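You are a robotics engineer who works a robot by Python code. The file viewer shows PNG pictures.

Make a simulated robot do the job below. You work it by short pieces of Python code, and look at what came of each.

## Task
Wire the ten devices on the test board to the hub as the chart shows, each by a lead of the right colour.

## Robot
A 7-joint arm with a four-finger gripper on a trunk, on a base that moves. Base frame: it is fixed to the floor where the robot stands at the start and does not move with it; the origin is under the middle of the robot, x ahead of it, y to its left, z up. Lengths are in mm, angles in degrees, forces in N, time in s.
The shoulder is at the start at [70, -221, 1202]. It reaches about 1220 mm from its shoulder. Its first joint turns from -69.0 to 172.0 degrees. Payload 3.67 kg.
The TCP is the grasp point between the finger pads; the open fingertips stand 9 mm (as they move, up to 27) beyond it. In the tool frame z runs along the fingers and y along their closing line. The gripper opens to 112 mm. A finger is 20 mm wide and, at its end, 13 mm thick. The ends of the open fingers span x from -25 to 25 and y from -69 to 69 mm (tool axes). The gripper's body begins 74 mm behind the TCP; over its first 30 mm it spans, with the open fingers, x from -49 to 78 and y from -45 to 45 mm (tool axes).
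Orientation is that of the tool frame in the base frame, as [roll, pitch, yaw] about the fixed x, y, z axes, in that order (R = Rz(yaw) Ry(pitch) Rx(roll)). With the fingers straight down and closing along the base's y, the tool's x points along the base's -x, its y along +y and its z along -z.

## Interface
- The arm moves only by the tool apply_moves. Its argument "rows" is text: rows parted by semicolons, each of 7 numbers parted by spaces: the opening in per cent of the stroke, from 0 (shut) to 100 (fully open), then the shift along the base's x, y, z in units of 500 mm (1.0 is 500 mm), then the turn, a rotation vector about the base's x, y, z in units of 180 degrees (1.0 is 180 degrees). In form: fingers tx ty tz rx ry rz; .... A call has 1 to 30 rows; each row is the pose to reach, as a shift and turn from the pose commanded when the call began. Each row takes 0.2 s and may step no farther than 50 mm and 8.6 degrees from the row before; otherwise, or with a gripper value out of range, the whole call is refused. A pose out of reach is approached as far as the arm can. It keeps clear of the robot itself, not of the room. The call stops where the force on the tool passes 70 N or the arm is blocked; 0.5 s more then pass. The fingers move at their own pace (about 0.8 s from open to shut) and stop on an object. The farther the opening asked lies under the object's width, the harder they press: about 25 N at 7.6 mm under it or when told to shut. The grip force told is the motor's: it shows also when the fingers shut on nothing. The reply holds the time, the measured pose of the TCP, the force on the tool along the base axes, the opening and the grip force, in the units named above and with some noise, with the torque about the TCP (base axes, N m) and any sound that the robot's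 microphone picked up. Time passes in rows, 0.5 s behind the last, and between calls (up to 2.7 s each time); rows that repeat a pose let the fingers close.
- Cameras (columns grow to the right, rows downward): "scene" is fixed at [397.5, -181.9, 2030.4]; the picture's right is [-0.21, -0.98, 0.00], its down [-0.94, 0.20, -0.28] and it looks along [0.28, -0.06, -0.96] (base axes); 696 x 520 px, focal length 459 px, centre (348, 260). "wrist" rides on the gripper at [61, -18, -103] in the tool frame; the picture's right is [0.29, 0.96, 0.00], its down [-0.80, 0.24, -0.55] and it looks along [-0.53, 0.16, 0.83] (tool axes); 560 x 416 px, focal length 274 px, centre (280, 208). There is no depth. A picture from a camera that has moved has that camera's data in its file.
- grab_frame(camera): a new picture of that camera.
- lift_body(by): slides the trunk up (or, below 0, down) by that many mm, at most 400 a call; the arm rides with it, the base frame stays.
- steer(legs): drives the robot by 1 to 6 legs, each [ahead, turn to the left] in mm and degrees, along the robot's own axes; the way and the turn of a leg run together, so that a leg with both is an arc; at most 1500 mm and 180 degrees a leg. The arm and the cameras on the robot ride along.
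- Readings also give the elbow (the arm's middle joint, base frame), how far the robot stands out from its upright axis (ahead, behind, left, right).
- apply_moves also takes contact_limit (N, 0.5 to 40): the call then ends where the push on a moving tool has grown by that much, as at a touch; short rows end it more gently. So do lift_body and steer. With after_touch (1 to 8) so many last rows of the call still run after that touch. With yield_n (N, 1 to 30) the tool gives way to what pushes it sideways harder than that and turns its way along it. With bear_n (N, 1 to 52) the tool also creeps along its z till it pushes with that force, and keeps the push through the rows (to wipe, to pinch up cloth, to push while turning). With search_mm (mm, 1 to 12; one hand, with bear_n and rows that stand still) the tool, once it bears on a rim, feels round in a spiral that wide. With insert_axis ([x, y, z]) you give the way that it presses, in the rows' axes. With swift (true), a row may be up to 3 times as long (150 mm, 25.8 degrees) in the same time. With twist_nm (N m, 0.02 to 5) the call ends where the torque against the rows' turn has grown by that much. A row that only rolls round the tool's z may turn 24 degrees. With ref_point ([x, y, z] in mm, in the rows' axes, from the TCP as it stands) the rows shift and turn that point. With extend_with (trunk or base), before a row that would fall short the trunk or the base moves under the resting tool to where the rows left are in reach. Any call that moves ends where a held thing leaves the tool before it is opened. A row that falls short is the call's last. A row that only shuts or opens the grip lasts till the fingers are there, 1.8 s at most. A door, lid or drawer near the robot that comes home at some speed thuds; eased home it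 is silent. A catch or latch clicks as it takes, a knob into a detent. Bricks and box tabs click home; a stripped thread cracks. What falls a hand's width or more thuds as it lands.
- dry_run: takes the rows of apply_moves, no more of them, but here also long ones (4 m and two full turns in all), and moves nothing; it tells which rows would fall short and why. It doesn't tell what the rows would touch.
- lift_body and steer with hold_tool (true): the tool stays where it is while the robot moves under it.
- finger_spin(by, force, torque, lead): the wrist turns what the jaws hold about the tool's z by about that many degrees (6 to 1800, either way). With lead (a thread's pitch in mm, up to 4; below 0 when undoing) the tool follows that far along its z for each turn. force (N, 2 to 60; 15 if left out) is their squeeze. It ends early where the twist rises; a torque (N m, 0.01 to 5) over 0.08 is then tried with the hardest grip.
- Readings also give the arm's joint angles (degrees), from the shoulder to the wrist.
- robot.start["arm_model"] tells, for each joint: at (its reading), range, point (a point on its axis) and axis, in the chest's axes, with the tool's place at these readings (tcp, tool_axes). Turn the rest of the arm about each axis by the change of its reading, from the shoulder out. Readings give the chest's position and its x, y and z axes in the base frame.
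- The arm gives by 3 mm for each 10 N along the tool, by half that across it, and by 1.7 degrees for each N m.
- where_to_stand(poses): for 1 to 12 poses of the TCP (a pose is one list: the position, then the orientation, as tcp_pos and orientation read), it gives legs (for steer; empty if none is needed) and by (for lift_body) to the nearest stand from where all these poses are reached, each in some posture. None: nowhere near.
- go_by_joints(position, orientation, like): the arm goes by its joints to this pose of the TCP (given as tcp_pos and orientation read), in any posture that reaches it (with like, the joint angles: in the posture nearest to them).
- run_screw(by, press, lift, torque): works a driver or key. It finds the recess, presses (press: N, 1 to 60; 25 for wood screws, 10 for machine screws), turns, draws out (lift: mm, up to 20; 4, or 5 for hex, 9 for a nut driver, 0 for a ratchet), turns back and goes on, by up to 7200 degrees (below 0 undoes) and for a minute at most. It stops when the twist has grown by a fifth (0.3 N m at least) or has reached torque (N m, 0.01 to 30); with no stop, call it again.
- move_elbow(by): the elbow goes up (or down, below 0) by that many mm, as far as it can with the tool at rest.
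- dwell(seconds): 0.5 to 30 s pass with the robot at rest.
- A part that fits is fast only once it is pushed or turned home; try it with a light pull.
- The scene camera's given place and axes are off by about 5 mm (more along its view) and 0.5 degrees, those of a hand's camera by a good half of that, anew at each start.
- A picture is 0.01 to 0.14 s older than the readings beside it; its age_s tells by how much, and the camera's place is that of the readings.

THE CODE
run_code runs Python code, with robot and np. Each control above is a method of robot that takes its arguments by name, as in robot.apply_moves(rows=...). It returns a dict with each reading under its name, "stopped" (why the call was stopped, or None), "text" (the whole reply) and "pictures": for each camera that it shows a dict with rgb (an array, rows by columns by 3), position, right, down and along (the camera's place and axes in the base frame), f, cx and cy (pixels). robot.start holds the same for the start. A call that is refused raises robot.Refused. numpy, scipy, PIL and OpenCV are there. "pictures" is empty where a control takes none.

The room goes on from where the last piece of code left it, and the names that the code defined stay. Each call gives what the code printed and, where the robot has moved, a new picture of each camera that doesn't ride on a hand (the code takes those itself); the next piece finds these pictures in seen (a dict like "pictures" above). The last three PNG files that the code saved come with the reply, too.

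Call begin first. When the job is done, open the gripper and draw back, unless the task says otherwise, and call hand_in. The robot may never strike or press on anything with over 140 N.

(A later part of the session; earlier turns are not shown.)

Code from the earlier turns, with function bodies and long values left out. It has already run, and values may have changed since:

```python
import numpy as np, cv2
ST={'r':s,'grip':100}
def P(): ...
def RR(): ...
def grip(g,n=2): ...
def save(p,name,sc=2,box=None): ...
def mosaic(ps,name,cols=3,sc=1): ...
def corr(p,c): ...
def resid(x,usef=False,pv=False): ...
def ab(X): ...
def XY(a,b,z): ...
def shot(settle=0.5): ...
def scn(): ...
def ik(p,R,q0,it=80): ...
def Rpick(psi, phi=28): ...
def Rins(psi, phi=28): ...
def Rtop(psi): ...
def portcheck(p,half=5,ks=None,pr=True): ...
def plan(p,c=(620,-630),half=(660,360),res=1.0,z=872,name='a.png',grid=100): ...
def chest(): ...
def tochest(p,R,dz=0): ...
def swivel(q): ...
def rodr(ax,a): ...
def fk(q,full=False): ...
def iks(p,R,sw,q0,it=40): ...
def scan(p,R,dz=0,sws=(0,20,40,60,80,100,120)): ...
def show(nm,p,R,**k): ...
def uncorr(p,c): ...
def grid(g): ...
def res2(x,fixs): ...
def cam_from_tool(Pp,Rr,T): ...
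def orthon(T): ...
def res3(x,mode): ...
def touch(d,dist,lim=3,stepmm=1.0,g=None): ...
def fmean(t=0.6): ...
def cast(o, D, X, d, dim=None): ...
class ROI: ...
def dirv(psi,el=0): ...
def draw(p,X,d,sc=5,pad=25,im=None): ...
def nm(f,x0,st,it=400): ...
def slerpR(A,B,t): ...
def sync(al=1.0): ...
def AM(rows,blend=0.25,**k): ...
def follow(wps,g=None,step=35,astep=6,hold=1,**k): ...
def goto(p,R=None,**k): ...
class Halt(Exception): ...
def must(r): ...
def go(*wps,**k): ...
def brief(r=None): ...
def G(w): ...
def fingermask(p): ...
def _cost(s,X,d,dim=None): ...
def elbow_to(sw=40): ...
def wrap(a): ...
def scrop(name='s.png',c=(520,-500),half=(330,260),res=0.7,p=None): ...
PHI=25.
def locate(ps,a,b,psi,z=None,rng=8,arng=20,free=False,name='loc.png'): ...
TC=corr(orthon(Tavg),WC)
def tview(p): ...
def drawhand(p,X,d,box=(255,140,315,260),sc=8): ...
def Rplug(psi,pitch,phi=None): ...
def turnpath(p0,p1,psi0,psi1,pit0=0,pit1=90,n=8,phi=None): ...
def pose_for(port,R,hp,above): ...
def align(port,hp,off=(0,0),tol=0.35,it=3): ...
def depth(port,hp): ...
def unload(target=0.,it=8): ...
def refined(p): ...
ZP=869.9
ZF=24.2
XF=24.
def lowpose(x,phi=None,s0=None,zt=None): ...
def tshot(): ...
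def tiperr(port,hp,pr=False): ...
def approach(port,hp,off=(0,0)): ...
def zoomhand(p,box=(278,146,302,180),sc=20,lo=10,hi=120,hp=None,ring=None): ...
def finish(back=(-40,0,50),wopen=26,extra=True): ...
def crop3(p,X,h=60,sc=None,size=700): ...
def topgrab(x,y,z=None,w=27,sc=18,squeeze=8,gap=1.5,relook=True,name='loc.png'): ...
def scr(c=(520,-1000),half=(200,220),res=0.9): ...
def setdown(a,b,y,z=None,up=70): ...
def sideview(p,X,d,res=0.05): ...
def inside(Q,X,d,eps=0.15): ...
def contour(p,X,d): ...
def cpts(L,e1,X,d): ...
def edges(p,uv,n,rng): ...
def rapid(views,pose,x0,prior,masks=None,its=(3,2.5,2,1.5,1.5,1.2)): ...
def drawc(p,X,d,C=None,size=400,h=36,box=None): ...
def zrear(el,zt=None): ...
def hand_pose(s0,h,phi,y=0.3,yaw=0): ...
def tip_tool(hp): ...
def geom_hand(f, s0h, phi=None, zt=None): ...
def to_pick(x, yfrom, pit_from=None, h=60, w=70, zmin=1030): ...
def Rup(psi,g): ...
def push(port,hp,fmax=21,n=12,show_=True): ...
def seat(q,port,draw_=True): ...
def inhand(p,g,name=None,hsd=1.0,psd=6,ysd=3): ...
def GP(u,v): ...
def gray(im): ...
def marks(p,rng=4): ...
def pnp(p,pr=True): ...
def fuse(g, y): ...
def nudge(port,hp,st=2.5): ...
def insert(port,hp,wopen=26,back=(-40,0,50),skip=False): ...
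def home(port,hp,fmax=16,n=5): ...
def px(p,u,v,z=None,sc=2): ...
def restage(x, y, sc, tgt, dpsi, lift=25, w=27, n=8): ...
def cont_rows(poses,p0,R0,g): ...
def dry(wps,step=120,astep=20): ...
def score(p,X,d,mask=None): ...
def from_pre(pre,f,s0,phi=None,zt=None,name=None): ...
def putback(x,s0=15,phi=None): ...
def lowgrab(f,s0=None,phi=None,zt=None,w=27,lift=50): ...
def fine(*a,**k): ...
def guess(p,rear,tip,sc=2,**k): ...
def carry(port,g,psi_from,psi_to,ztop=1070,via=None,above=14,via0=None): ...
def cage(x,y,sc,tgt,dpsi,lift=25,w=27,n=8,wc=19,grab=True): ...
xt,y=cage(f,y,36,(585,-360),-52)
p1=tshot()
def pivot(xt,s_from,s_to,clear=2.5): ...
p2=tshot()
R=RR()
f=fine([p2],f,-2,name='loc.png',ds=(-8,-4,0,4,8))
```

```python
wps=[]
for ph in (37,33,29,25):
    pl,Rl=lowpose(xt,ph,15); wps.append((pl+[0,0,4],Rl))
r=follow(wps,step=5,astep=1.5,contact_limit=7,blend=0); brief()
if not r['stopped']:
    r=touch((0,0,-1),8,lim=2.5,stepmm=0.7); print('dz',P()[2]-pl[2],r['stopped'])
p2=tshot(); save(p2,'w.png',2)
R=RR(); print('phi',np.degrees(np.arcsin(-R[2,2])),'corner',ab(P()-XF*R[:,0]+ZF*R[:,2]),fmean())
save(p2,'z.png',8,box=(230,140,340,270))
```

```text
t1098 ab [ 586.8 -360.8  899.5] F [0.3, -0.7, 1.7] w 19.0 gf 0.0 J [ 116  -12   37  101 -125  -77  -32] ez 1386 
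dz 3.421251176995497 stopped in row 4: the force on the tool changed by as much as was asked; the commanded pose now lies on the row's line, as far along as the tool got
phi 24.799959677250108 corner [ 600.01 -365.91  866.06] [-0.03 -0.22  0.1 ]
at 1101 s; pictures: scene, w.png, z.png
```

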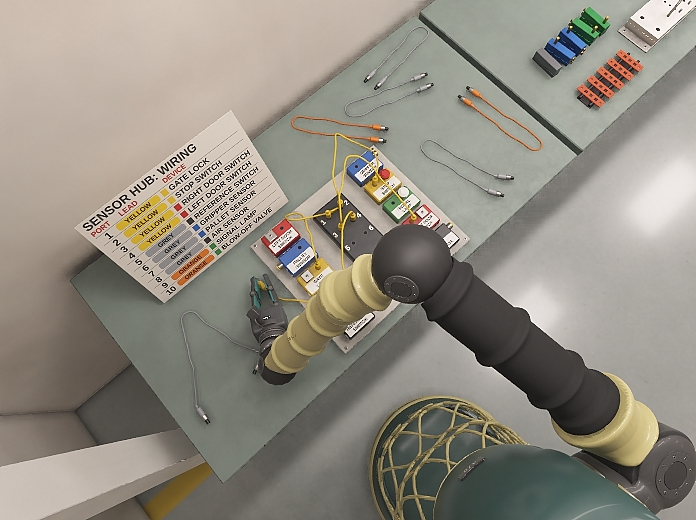

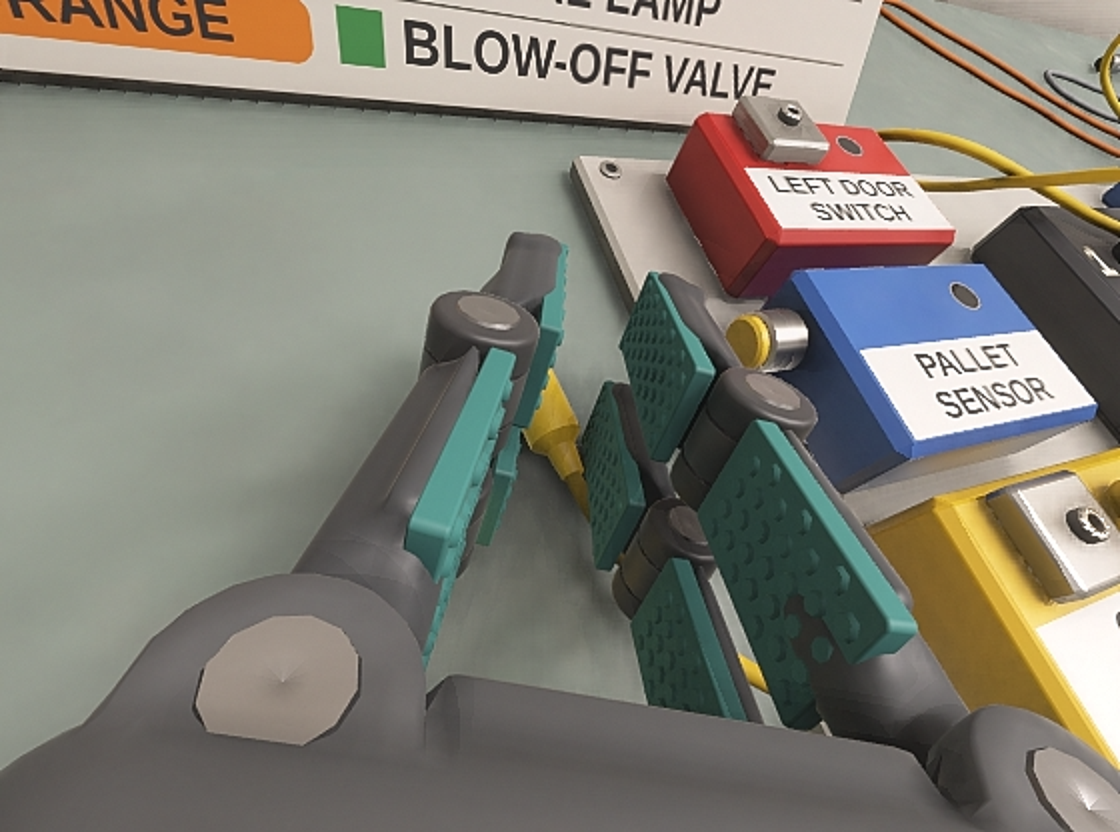

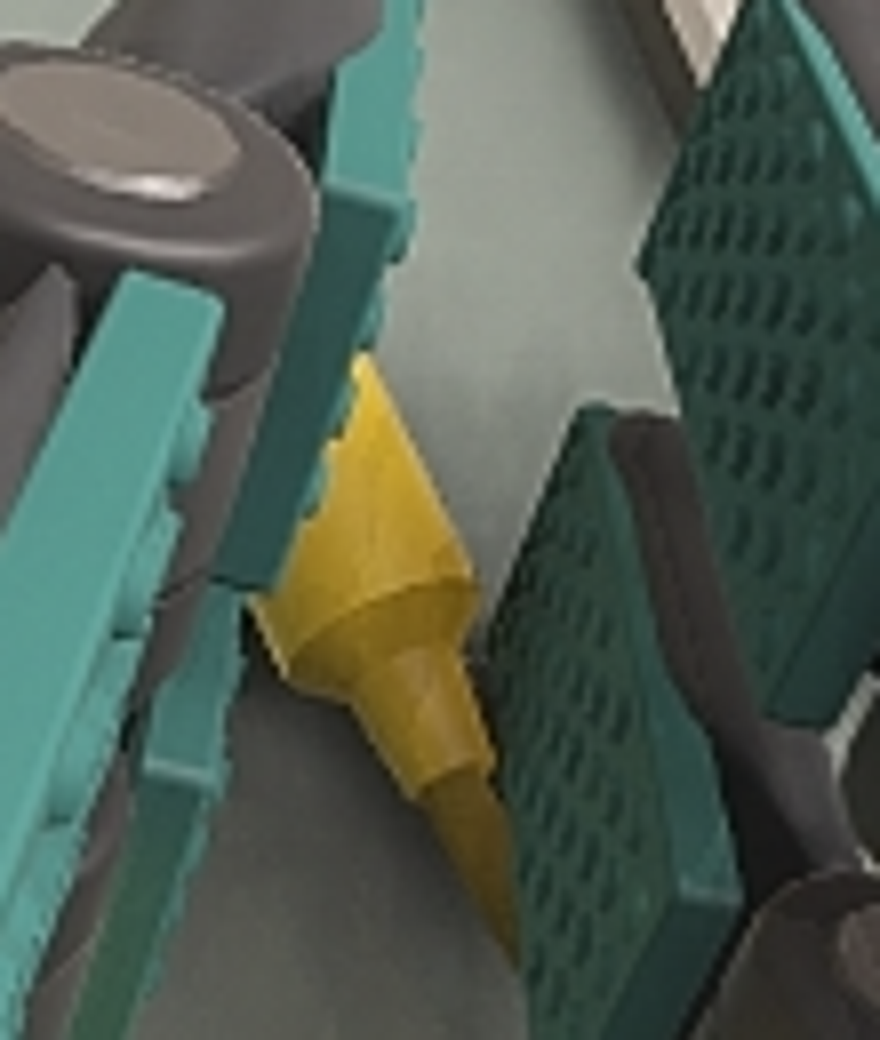

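```python
go((ST['cp']+[0,0,25],ST['cR']),step=6)
grip(G(60))
pl,Rl=lowpose(np.array([585,-372,-4]),25,14)
go((pl+[0,0,55],Rl),step=8,astep=3); brief()
elbow_to(32)
p2=tshot(); save(p2,'w.png',2)
x=locate(p2,595,-372,28,rng=9,arng=20,name=None); f=fine([p2],x,-2,name='loc.png')
```

```text
t1105 ab [ 584.7 -371.3  949.4] F [0.1, 0.7, 0.2] w 60.1 gf 0.0 J [ 123   -6   35  112 -143  -66  -33] ez 1450 
swivel 27 -> 27
plug a,b,psi [ 595.8 -372.5   26.5] z 869.9 el 0 cost 0.28
fine a,b,psi,el,z [ 595.2 -372.    25.5   -2.   871.1] dz -0.1 score 0.78
at 1106 s; pictures: scene, w.png, loc.png
```

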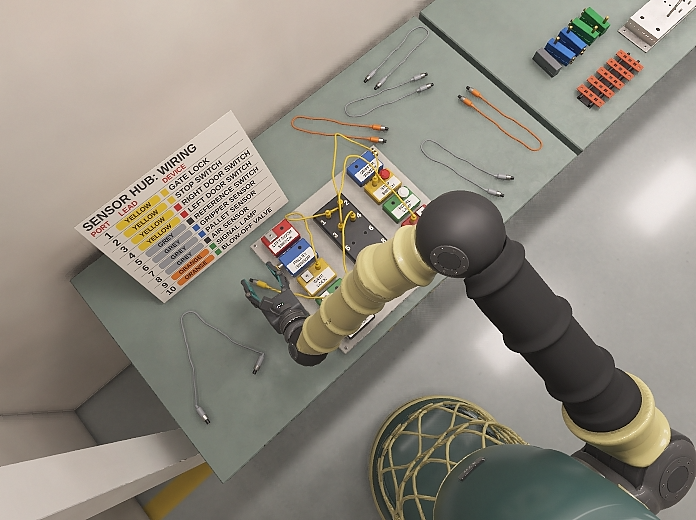

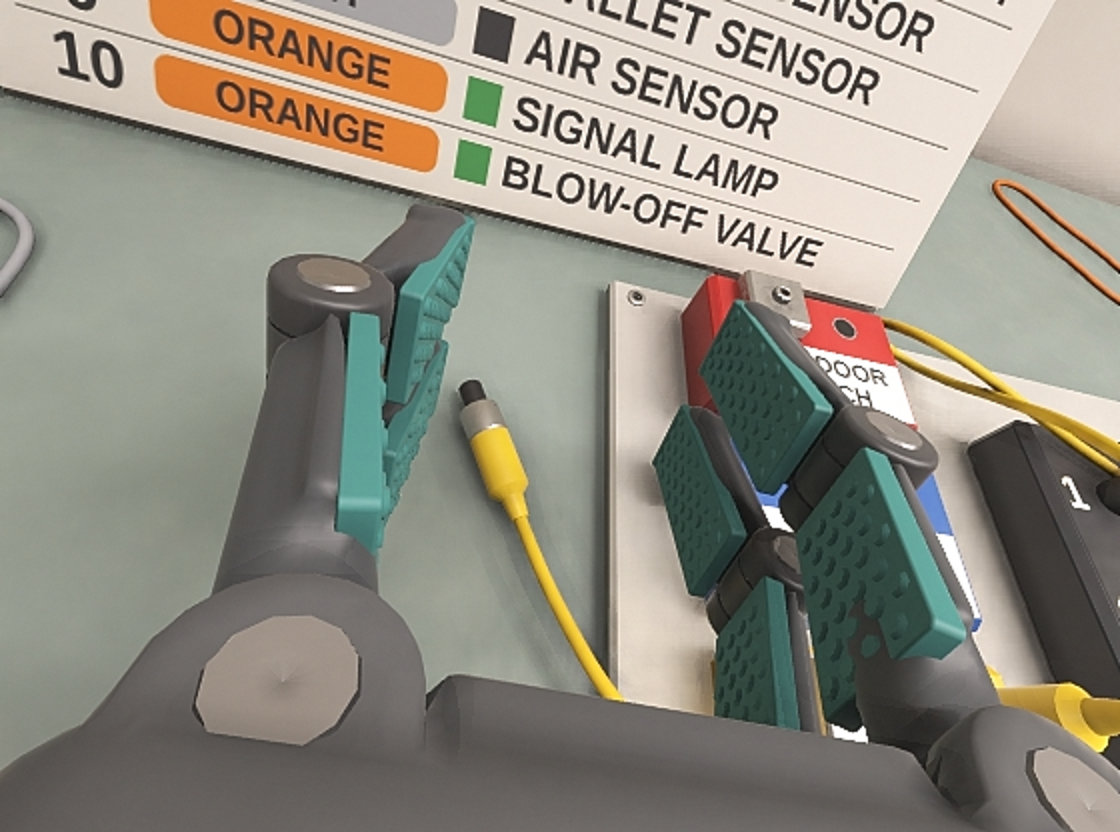

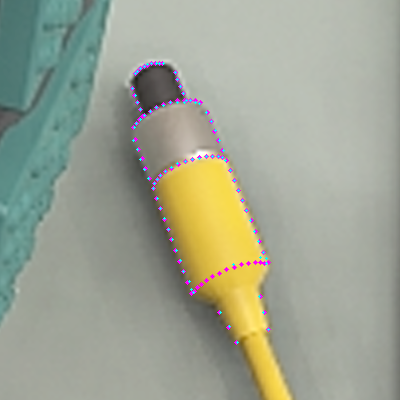

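```python
m=XY(f[0],f[1],0)+8*dirv(f[2]); h=4.
r0=ab(m-8*dirv(h)); xt=np.array([r0[0],r0[1],h,f[3],f[4]])
pl,Rl=lowpose(xt,25,14.5); show('low',pl,Rl,sws=(20,30))
grip(G(32))
go((pl+[0,0,30],Rl),blend=0,step=10,astep=3); brief()
must(goto(pl+[0,0,6],step=5,contact_limit=4,blend=0))
r=touch((0,0,-1),10,lim=2.5,stepmm=0.7); print('dz',P()[2]-pl[2],r['stopped'],ab(P()-pl)); brief()
pa=shot(0); save(pa,'z.png',6,box=(220,120,350,270))
q=dict(pa); q.update(cam_from_tool(pl,Rl,TC)); f2=fine(q,f,f[3],name='loc.png')
```

```text
low
    20 [ 120  -10   28  110 -155  -60  -25] margin 8 ez 1425 
    30 [ 116   -3   33  110 -156  -64  -33] margin 7 ez 1398 
t1107 ab [ 596.4 -368.9  924.8] F [-1.3, -0.1, -0.1] w 32.2 gf 0.0 J [ 120   -4   33  111 -154  -62  -32] ez 1429 
dz 0.22125117699545171 stopped in row 13: the force on the tool changed by as much as was asked; the commanded pose now lies on the row's line, as far along as the tool got [ 0.41 -0.79  0.22]
t1112 ab [ 597.5 -369.7  894.8] F [0.0, -0.1, 0.9] w 32.2 gf 0.1 J [ 118   -5   32  110 -156  -62  -31] ez 1408 stopped in row 13: the force on the tool changed by as much as was asked; the commanded pose now lies on the row's line, as far along as the tool got
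fine a,b,psi,el,z [ 593.1 -371.7   24.5   -3.9  872.2] dz -0.1 score 0.77
at 1112 s; pictures: scene, z.png, loc.png
```

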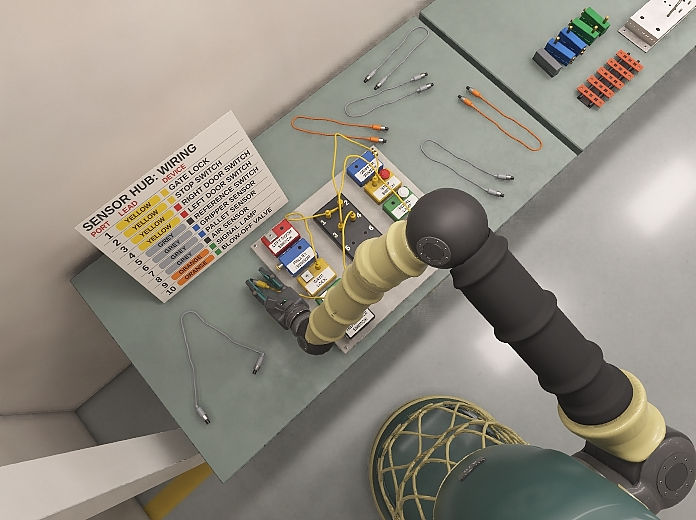

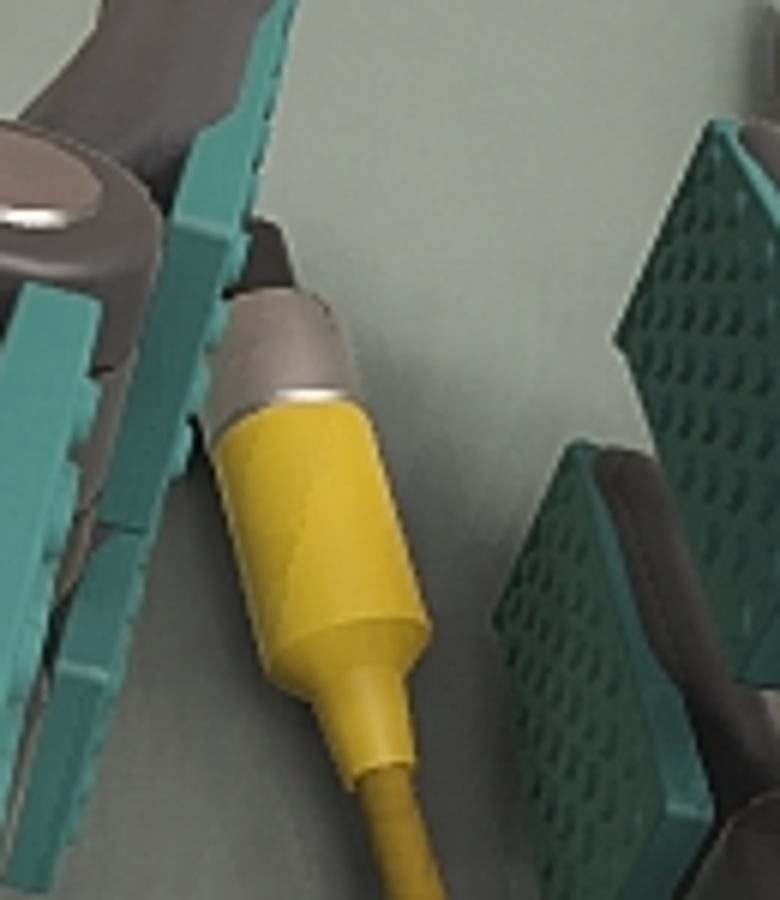

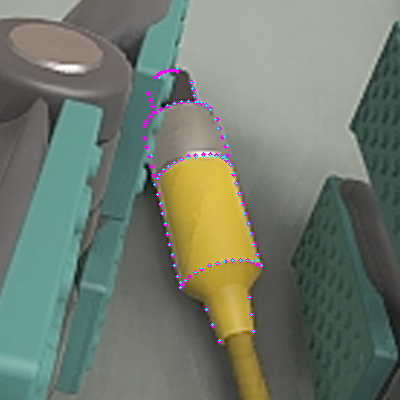

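```python
grip(G(22)); grip(G(17.5)); pa=shot(0.5); grip(G(13)); pb=shot(0.5); grip(0,3); brief()
go((ST['cp']+[0,0,50],ST['cR']),step=12); ST['post']=shot()
g0=geom_hand(f2,16.0); print(g0)
yy=inhand(ST['post'],g0,name='hand.png',ysd=6)
mosaic([drawhand(p,None,None,(240,125,330,265),4) for p in (pa,pb,ST['post'])],'z.png',3,1)
```

```text
t1116 ab [ 597.5 -369.8  894.6] F [-0.5, 0.4, 1.5] w 14.4 gf 23.7 J [ 118   -5   32  110 -156  -62  -31] ez 1408 
[16.62  8.62 21.11]
geom [16.6  8.6 21.1] seen [14.6  8.2 22.7 -0.3  0.1] tip lat diff 0.5 y -0.5 res 0.14
at 1118 s; pictures: scene, hand.png, z.png
```

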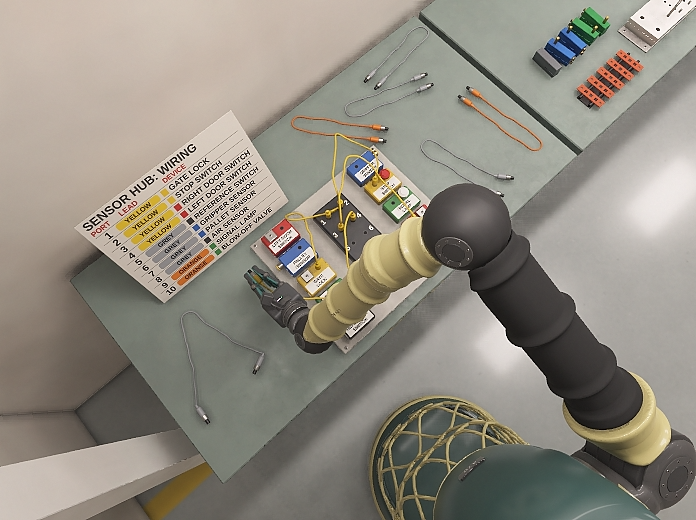

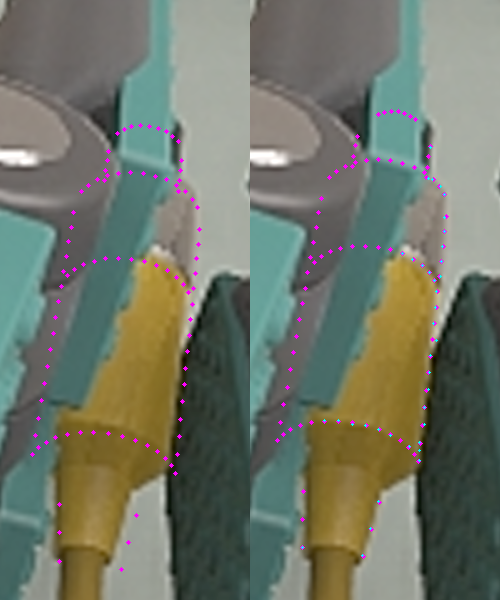

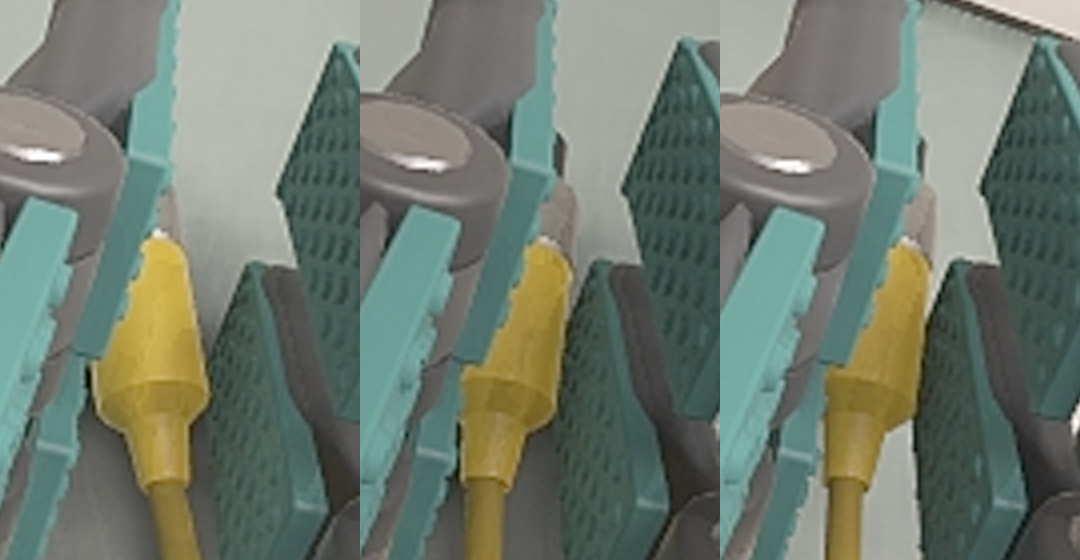

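```python
g0[0]=15.0; g0[1]=8.4; g=fuse(g0,yy)
hp=carry('left',g,4,-180,ztop=1080,via=(640,-480))
p=shot(); save(p,'w.png',2); pnp(p)
```

```text
use [14.6  7.9 24.1 -0.1 -0.5]
t1136 ab [ 658.  -500.2  961.6] F [0.5, -1.5, -0.1] w 14.9 gf 23.6 J [133  -7  14  96 -37 -17  44] ez 1521 
pnp ['left', 'left', 'left', 'left', 'left', 'left'] res 0.19 vs reading [ 1.07 -0.19  0.6 ]
at 1136 s; pictures: scene, w.png
```

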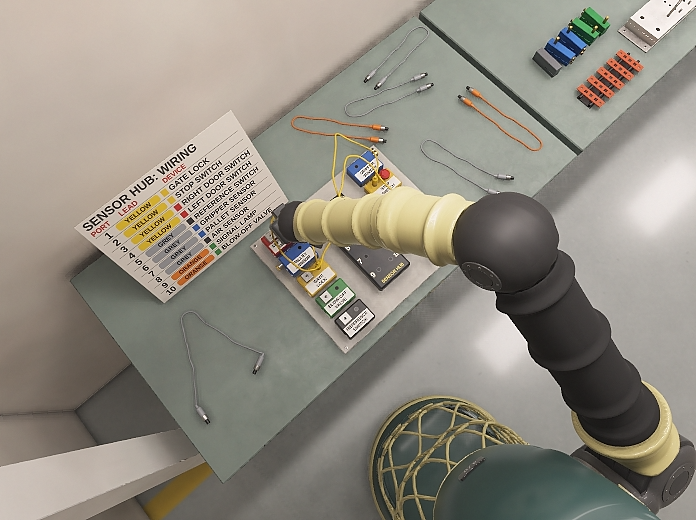

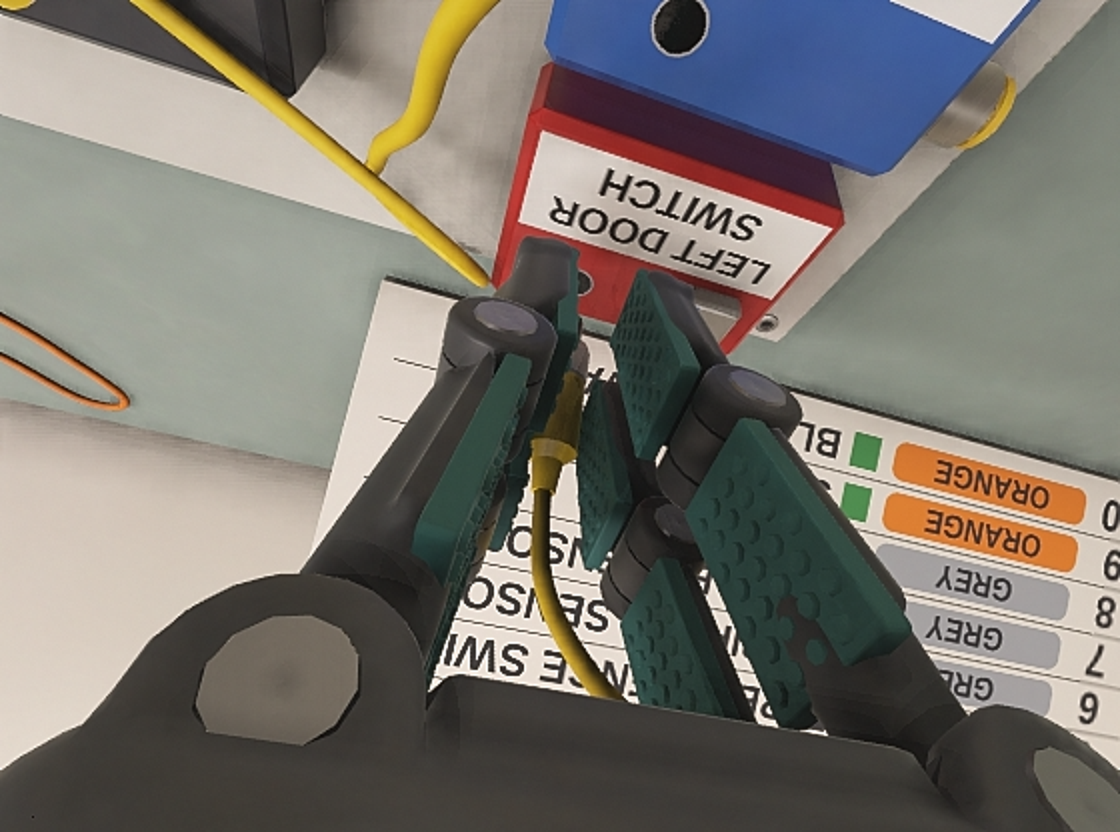

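```python
elbow_to(35)
ok=insert('left',hp,back=(-20,10,70)); print(ok)
p=shot(); save(p,'w.png',2)
```

```text
swivel 6 -> 35
pnp ['left', 'left', 'left', 'left', 'left', 'left'] res 0.17 vs reading [0.43 0.61 0.97]
hover err [ 1.17  0.17 14.44] 6
low err [0.85 0.08 4.85] 5
touch at [-0.83 -0.1  -1.87] 2 F [ 1.63 -0.47 -0.67] stopped
nudge F [ 1.9 -1.8  4. ] tip [-0.7 -0.  -2.8] 2
nudge F [-0.3 -0.4  4. ] tip [-0.9 -0.2 -4. ] 2
  0 F [-0.7 -1.3  7.1] tip [-0.8 -0.1 -5. ] 2 
  1 F [-0.1 -1.3 10.4] tip [-0.8 -0.1 -6. ] 2 
  >> heard: snap
  2 F [-0.4 -1.7  8.7] tip [ -0.7  -0.1 -10.2] 2 
  home F [ 1.3 -2.9 10.8] tip [ -0.7  -0.1 -10.6] 2 
  home F [-1.6 -2.8 15.1] tip [ -0.6  -0.1 -10.6] 2 
pull -4.5 gave -0.1
  >> heard: pop
t1168 ab [ 615.4 -489.6 1049.5] F [-0.1, 0.1, -0.6] w 25.8 gf 0.1 J [133  14  38 102 -75 -40  69] ez 1520 
True
at 1169 s; pictures: scene, w.png
```

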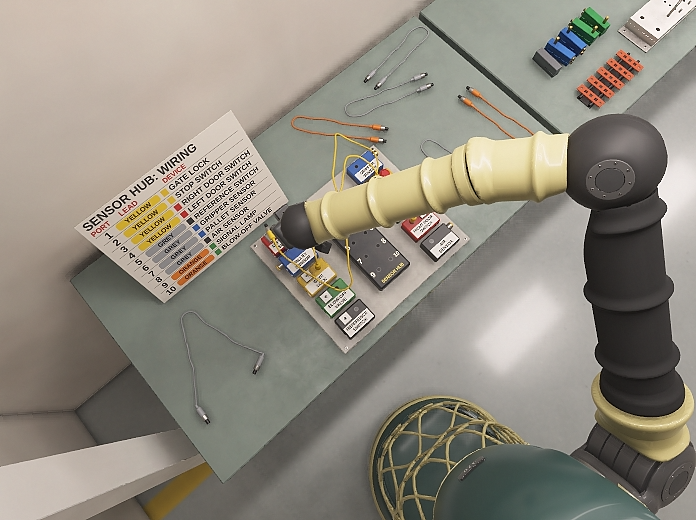

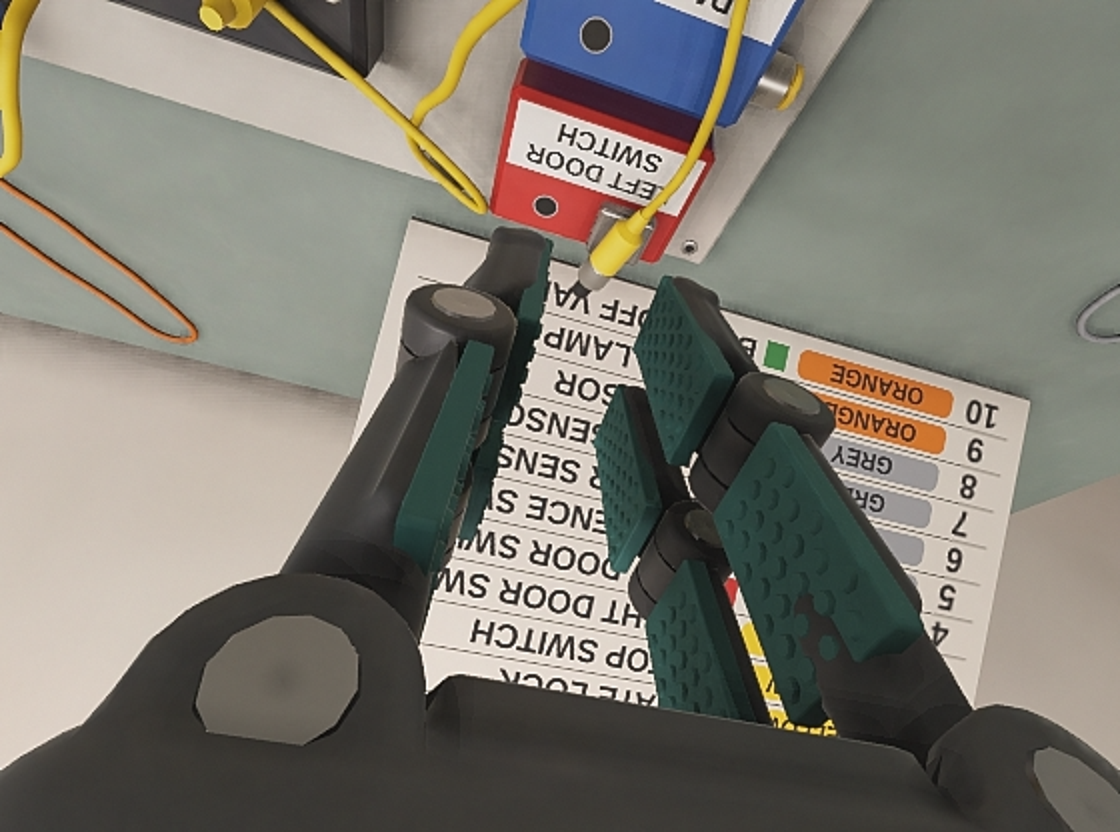

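```python
pa=tshot()
go((XY(600,-490,1100),ST['cR']),step=12)
grip(100)
go((XY(580,-560,1110),Rtop(0)),step=20)
elbow_to(38)
pb=tshot(); save(pb,'w.png',2)
go((XY(610,-430,1060),Rtop(0)),step=20)
pc=tshot(); save(pc,'w2.png',2)
```

```text
swivel 47 -> 38
at 1179 s; pictures: scene, w.png, w2.png
```

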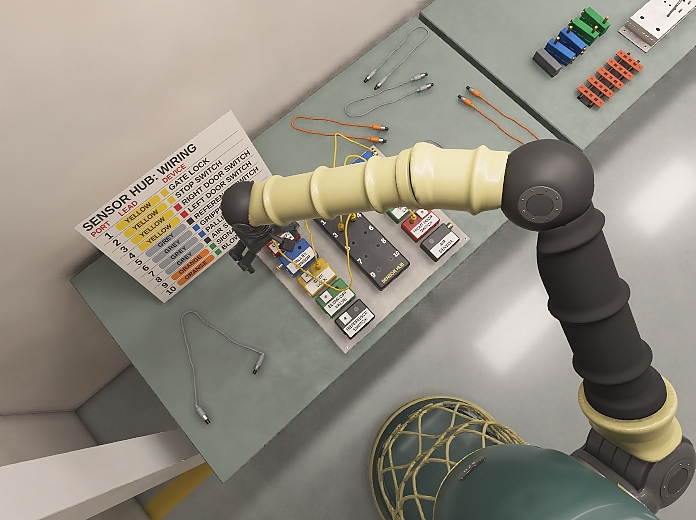

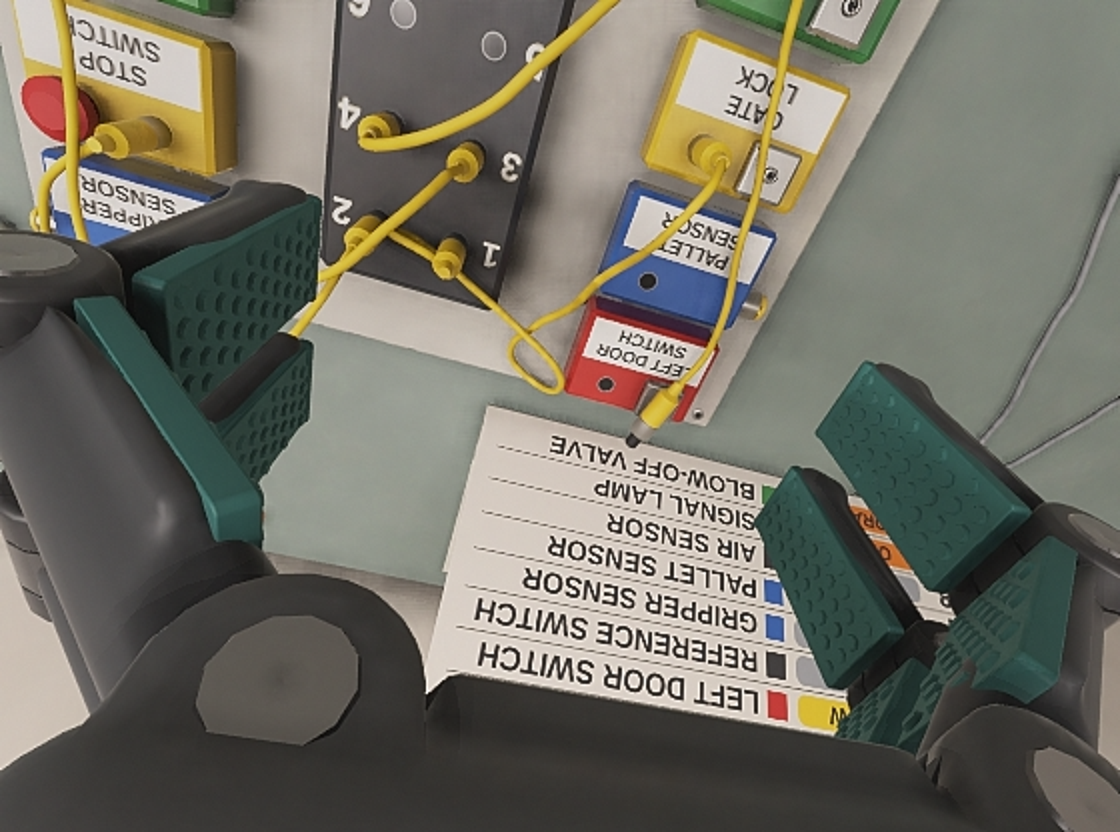

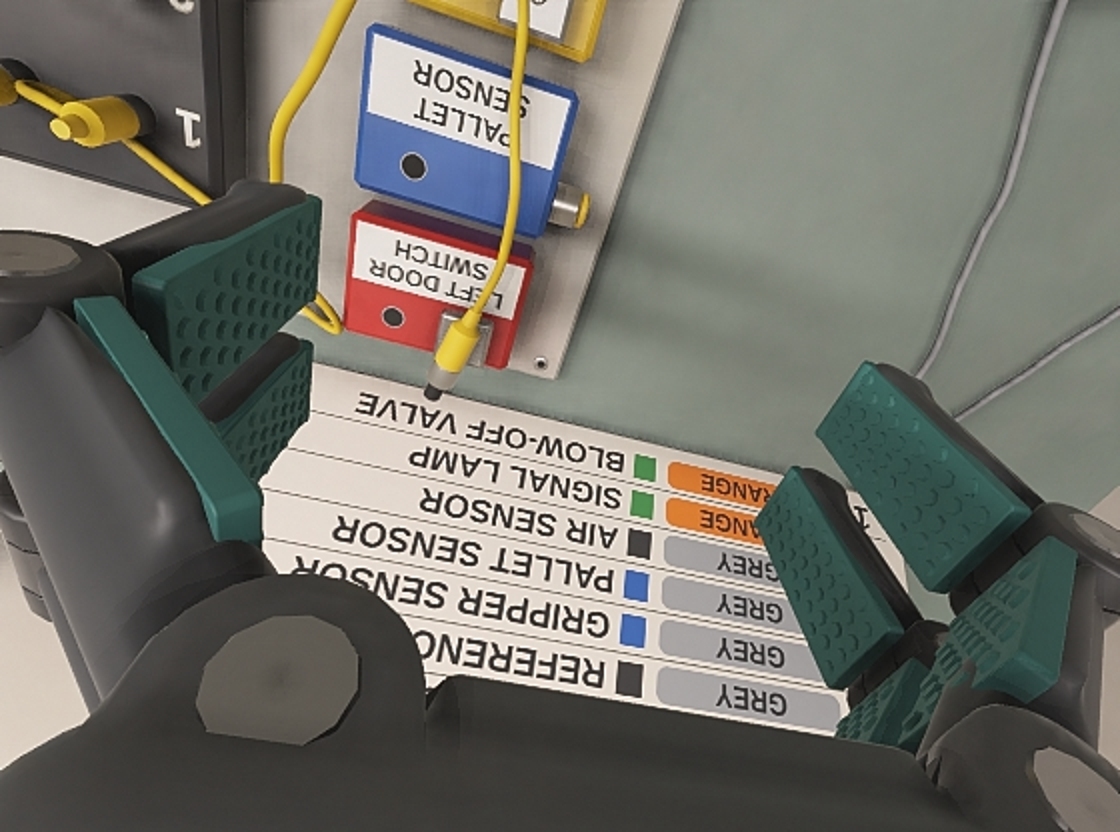

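```python
save(pb,'z1.png',7,box=(140,80,290,205))
save(pc,'z2.png',7,box=(0,0,180,130))
save(pa,'z3.png',6,box=(60,0,260,120))
```

```text
at 1179 s; pictures: z1.png, z2.png, z3.png
```

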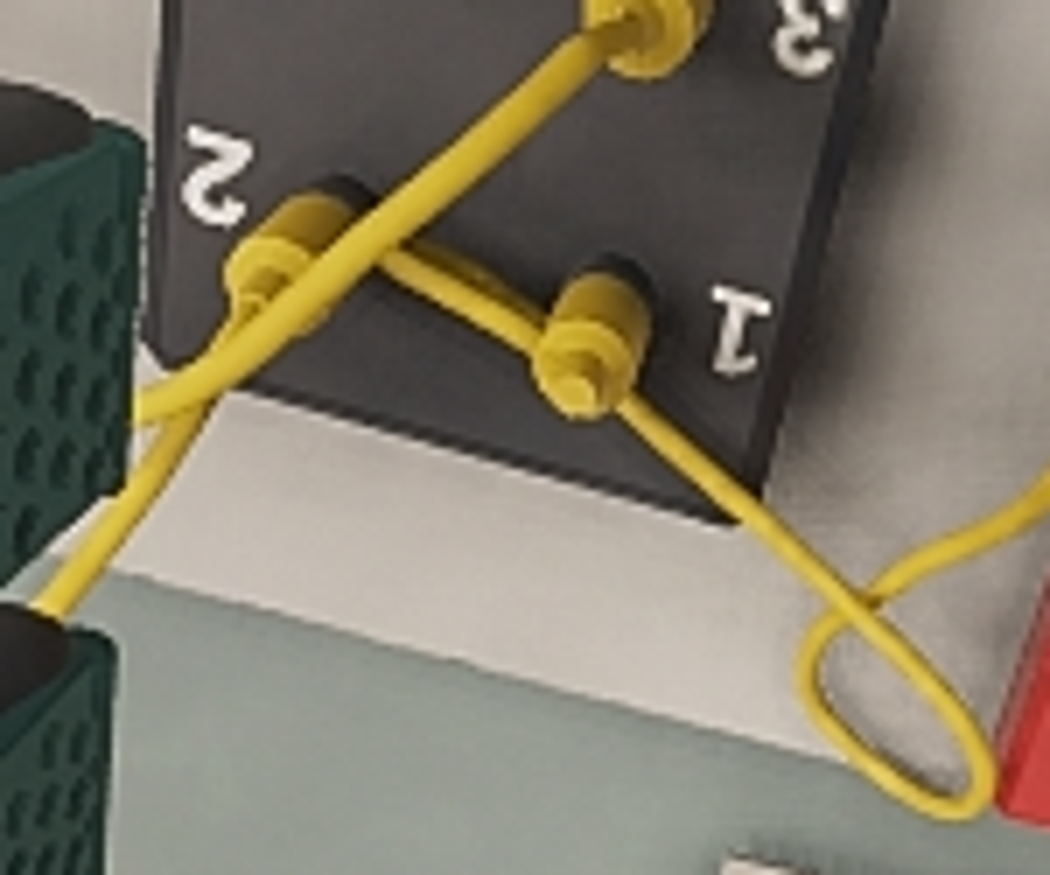

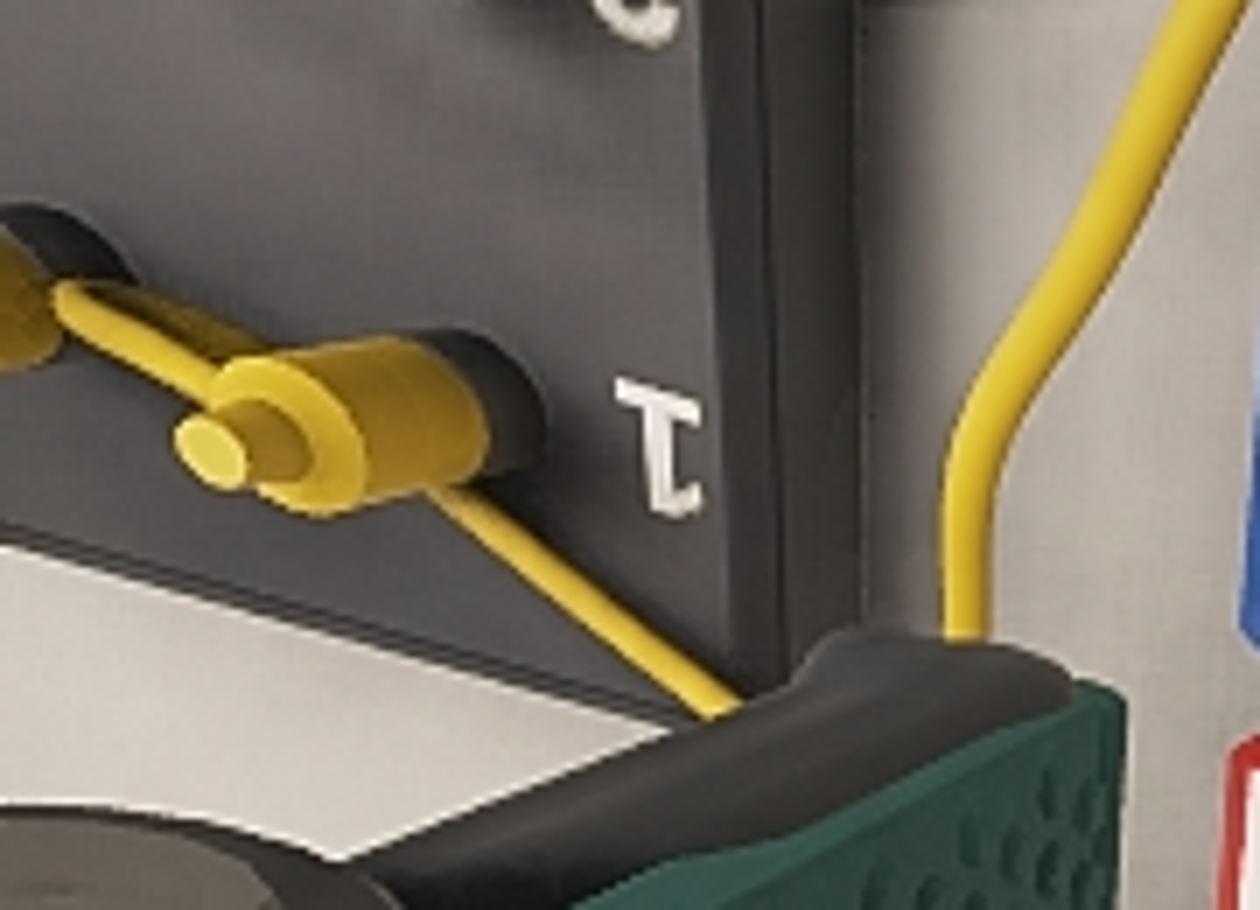

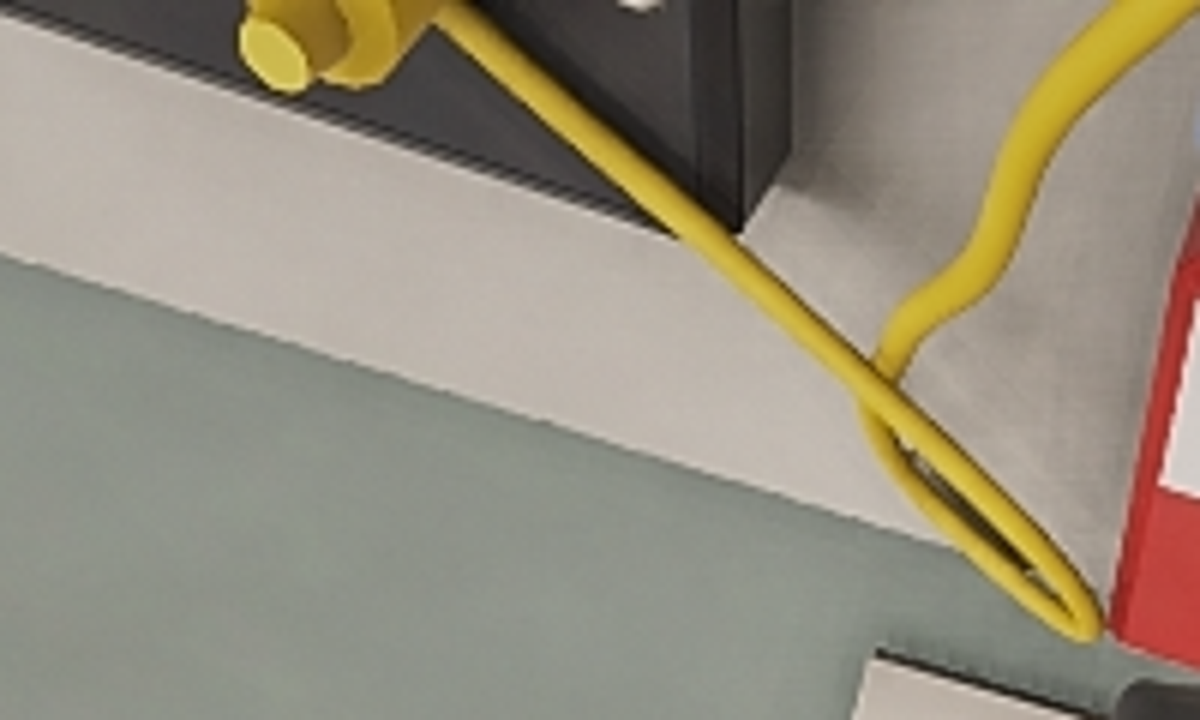

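```python
qa,qb,qc=[refined(p) for p in (pa,pb,pc)]
def fine3(views,x0,name='loc.png',its=(3,2.5,2,1.5,1.5,1.2)):
    # x0: rear a,b,z,psi,el
    def pose(y,vi):
        d=dirv(y[3],y[4]); return XY(*y[:3])-24*d,d
    y0=np.r_[ab(XY(*x0[:3])+24*dirv(x0[3],x0[4])),x0[3],x0[4]]
    masks=[fingermask(p) for p in views]
    y,C,res=rapid(views,pose,y0,lambda y:(y-y0)/np.array([20,20,20,40,40]),masks=masks,its=its)
    X,d=pose(y,0); sc=[score(p,X,d,masks[i]) for i,p in enumerate(views)]
    out=np.r_[ab(X),y[3],y[4]]; print('rear a,b,z,psi,el',np.round(out,1),np.round(sc,2))
    if name: mosaic([drawc(p,X,d,C[i]) for i,p in enumerate(views)],name,len(views),1)
    return out
def tri2(views,uvs,sc=2):
    A=np.zeros((3,3));B=np.zeros(3)
    for p,(u,v) in zip(views,uvs):
        d=np.array(p['along'])+np.array(p['right'])*(u/sc-p['cx'])/p['f']+np.array(p['down'])*(v/sc-p['cy'])/p['f']; d/=np.linalg.norm(d)
        M=np.eye(3)-np.outer(d,d); A+=M; B+=M@np.array(p['position'])
    return np.linalg.solve(A,B)
R_=tri2([qa,qb,qc],[(628,234),(668,399),(462,333)]); T_=tri2([qa,qb,qc],[(577,292),(630,444),(430,396)])
print(ab(R_),ab(T_),np.linalg.norm(T_-R_)); d=ab(T_-R_)
x3=fine3([qa,qb,qc],np.r_[ab(R_),np.degrees(np.arctan2(d[1],d[0])),np.degrees(np.arcsin(d[2]/np.linalg.norm(d)))])
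```

```text
pnp ['pal', 'left', 'left', 'left', 'left', 'left', 'left'] res 0.17 vs reading [-0.22  0.27  0.42]
pnp [5, 'pal', 'left', '1', '2', '3', '4', 'gate', 'gate', 'gate', 'gate', 'gate', 'gate', 'pal', 'pal', 'pal', 'pal', 'left', 'left', 'left', 'left', 'left', 'stop', 'stop', 'stop', 'stop'] res 0.20 vs reading [0.63 0.46 0.25]
pnp ['pal', 'left', '1', 'pal', 'pal', 'pal', 'pal', 'pal', 'left', 'left', 'left', 'left', 'left', 'left'] res 0.17 vs reading [-0.15 -0.64 -0.2 ]
[ 671.1  -464.58  919.33] [ 711.57 -474.32  918.34] 41.63164228860959
rear a,b,z,psi,el [ 667.1 -463.2  918.8  -12.7   -2.6] [0.83 0.83 0.8 ]
at 1179 s; pictures: loc.png
```

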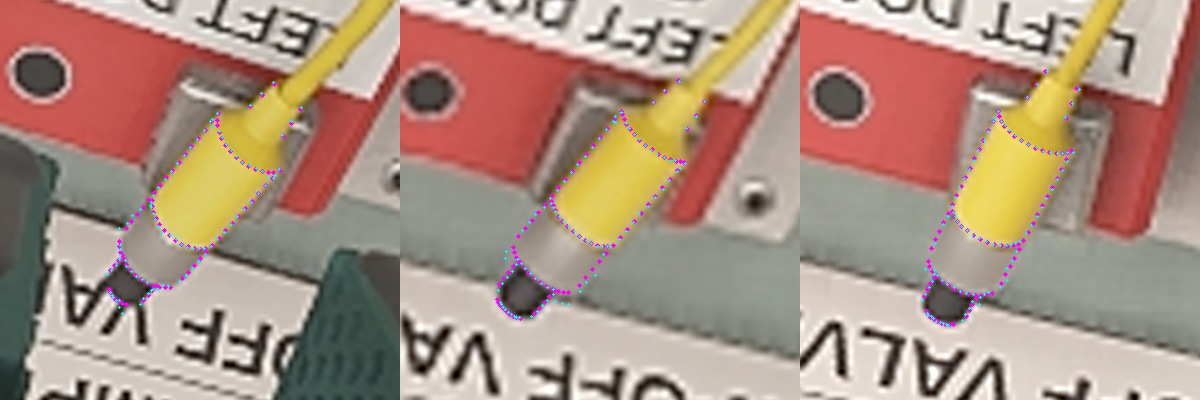

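```python
c_=ab(tri2([qb,qc],[(775,660),(628,680)])); print('chart point',c_)
assert c_[0]-740>0.4*(c_[2]-863)
go((XY(680,-468,1040),Rtop(x3[3])),step=15)
x=np.r_[x3[:2],x3[3]]
zg=912.5+7.3-1.5
_,y=topgrab(x,x3[3],z=zg,sc=44,relook=False,w=27)
p=shot(); save(p,'w.png',2)
```

```text
chart point [ 807.38 -338.74  990.9 ]
t1186 ab [ 710.1 -472.9  936.5] F [1.3, 0.3, -0.1] w 15.0 gf 17.1 J [114   3  35  67 -39 -59  46] ez 1384
at 1187 s; pictures: scene, w.png
```

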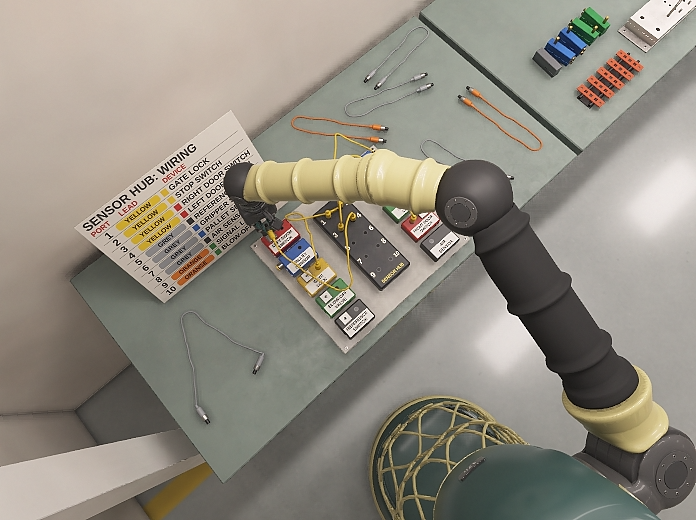

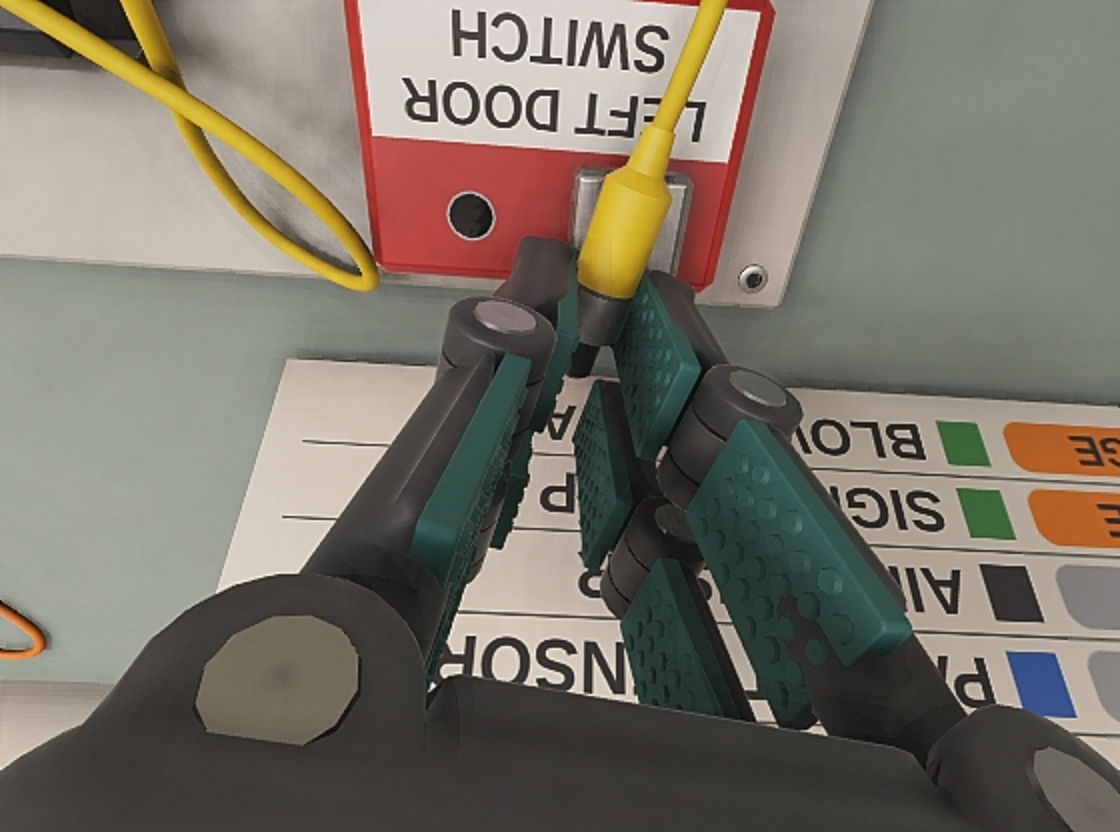

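```python
must(goto(ST['cp']+XY(-5,0,25),step=8,contact_limit=4))
go((XY(665,-368,955),Rtop(5)),step=15)
setdown(665,-368,5,z=ZP+0.8)
go((XY(620,-365,1020),Rtop(5)),g=100)
p1=tshot(); save(p1,'w.png',2)
x=locate(p1,622,-376,18,rng=9,arng=20,name=None); f=fine([p1],x,-2,name='loc.png')
```

```text
t1194 ab [ 664.8 -367.7  890.4] F [0.8, 1.0, 1.3] w 15.0 gf 16.9 J [112  -2  39  70 -44 -56  39] ez 1361 
plug a,b,psi [ 620.  -372.5    6. ] z 869.9 el 0 cost 0.24
fine a,b,psi,el,z [ 619.6 -372.4    6.    -3.4  872. ] dz -0.0 score 0.76
at 1198 s; pictures: scene, w.png, loc.png
```

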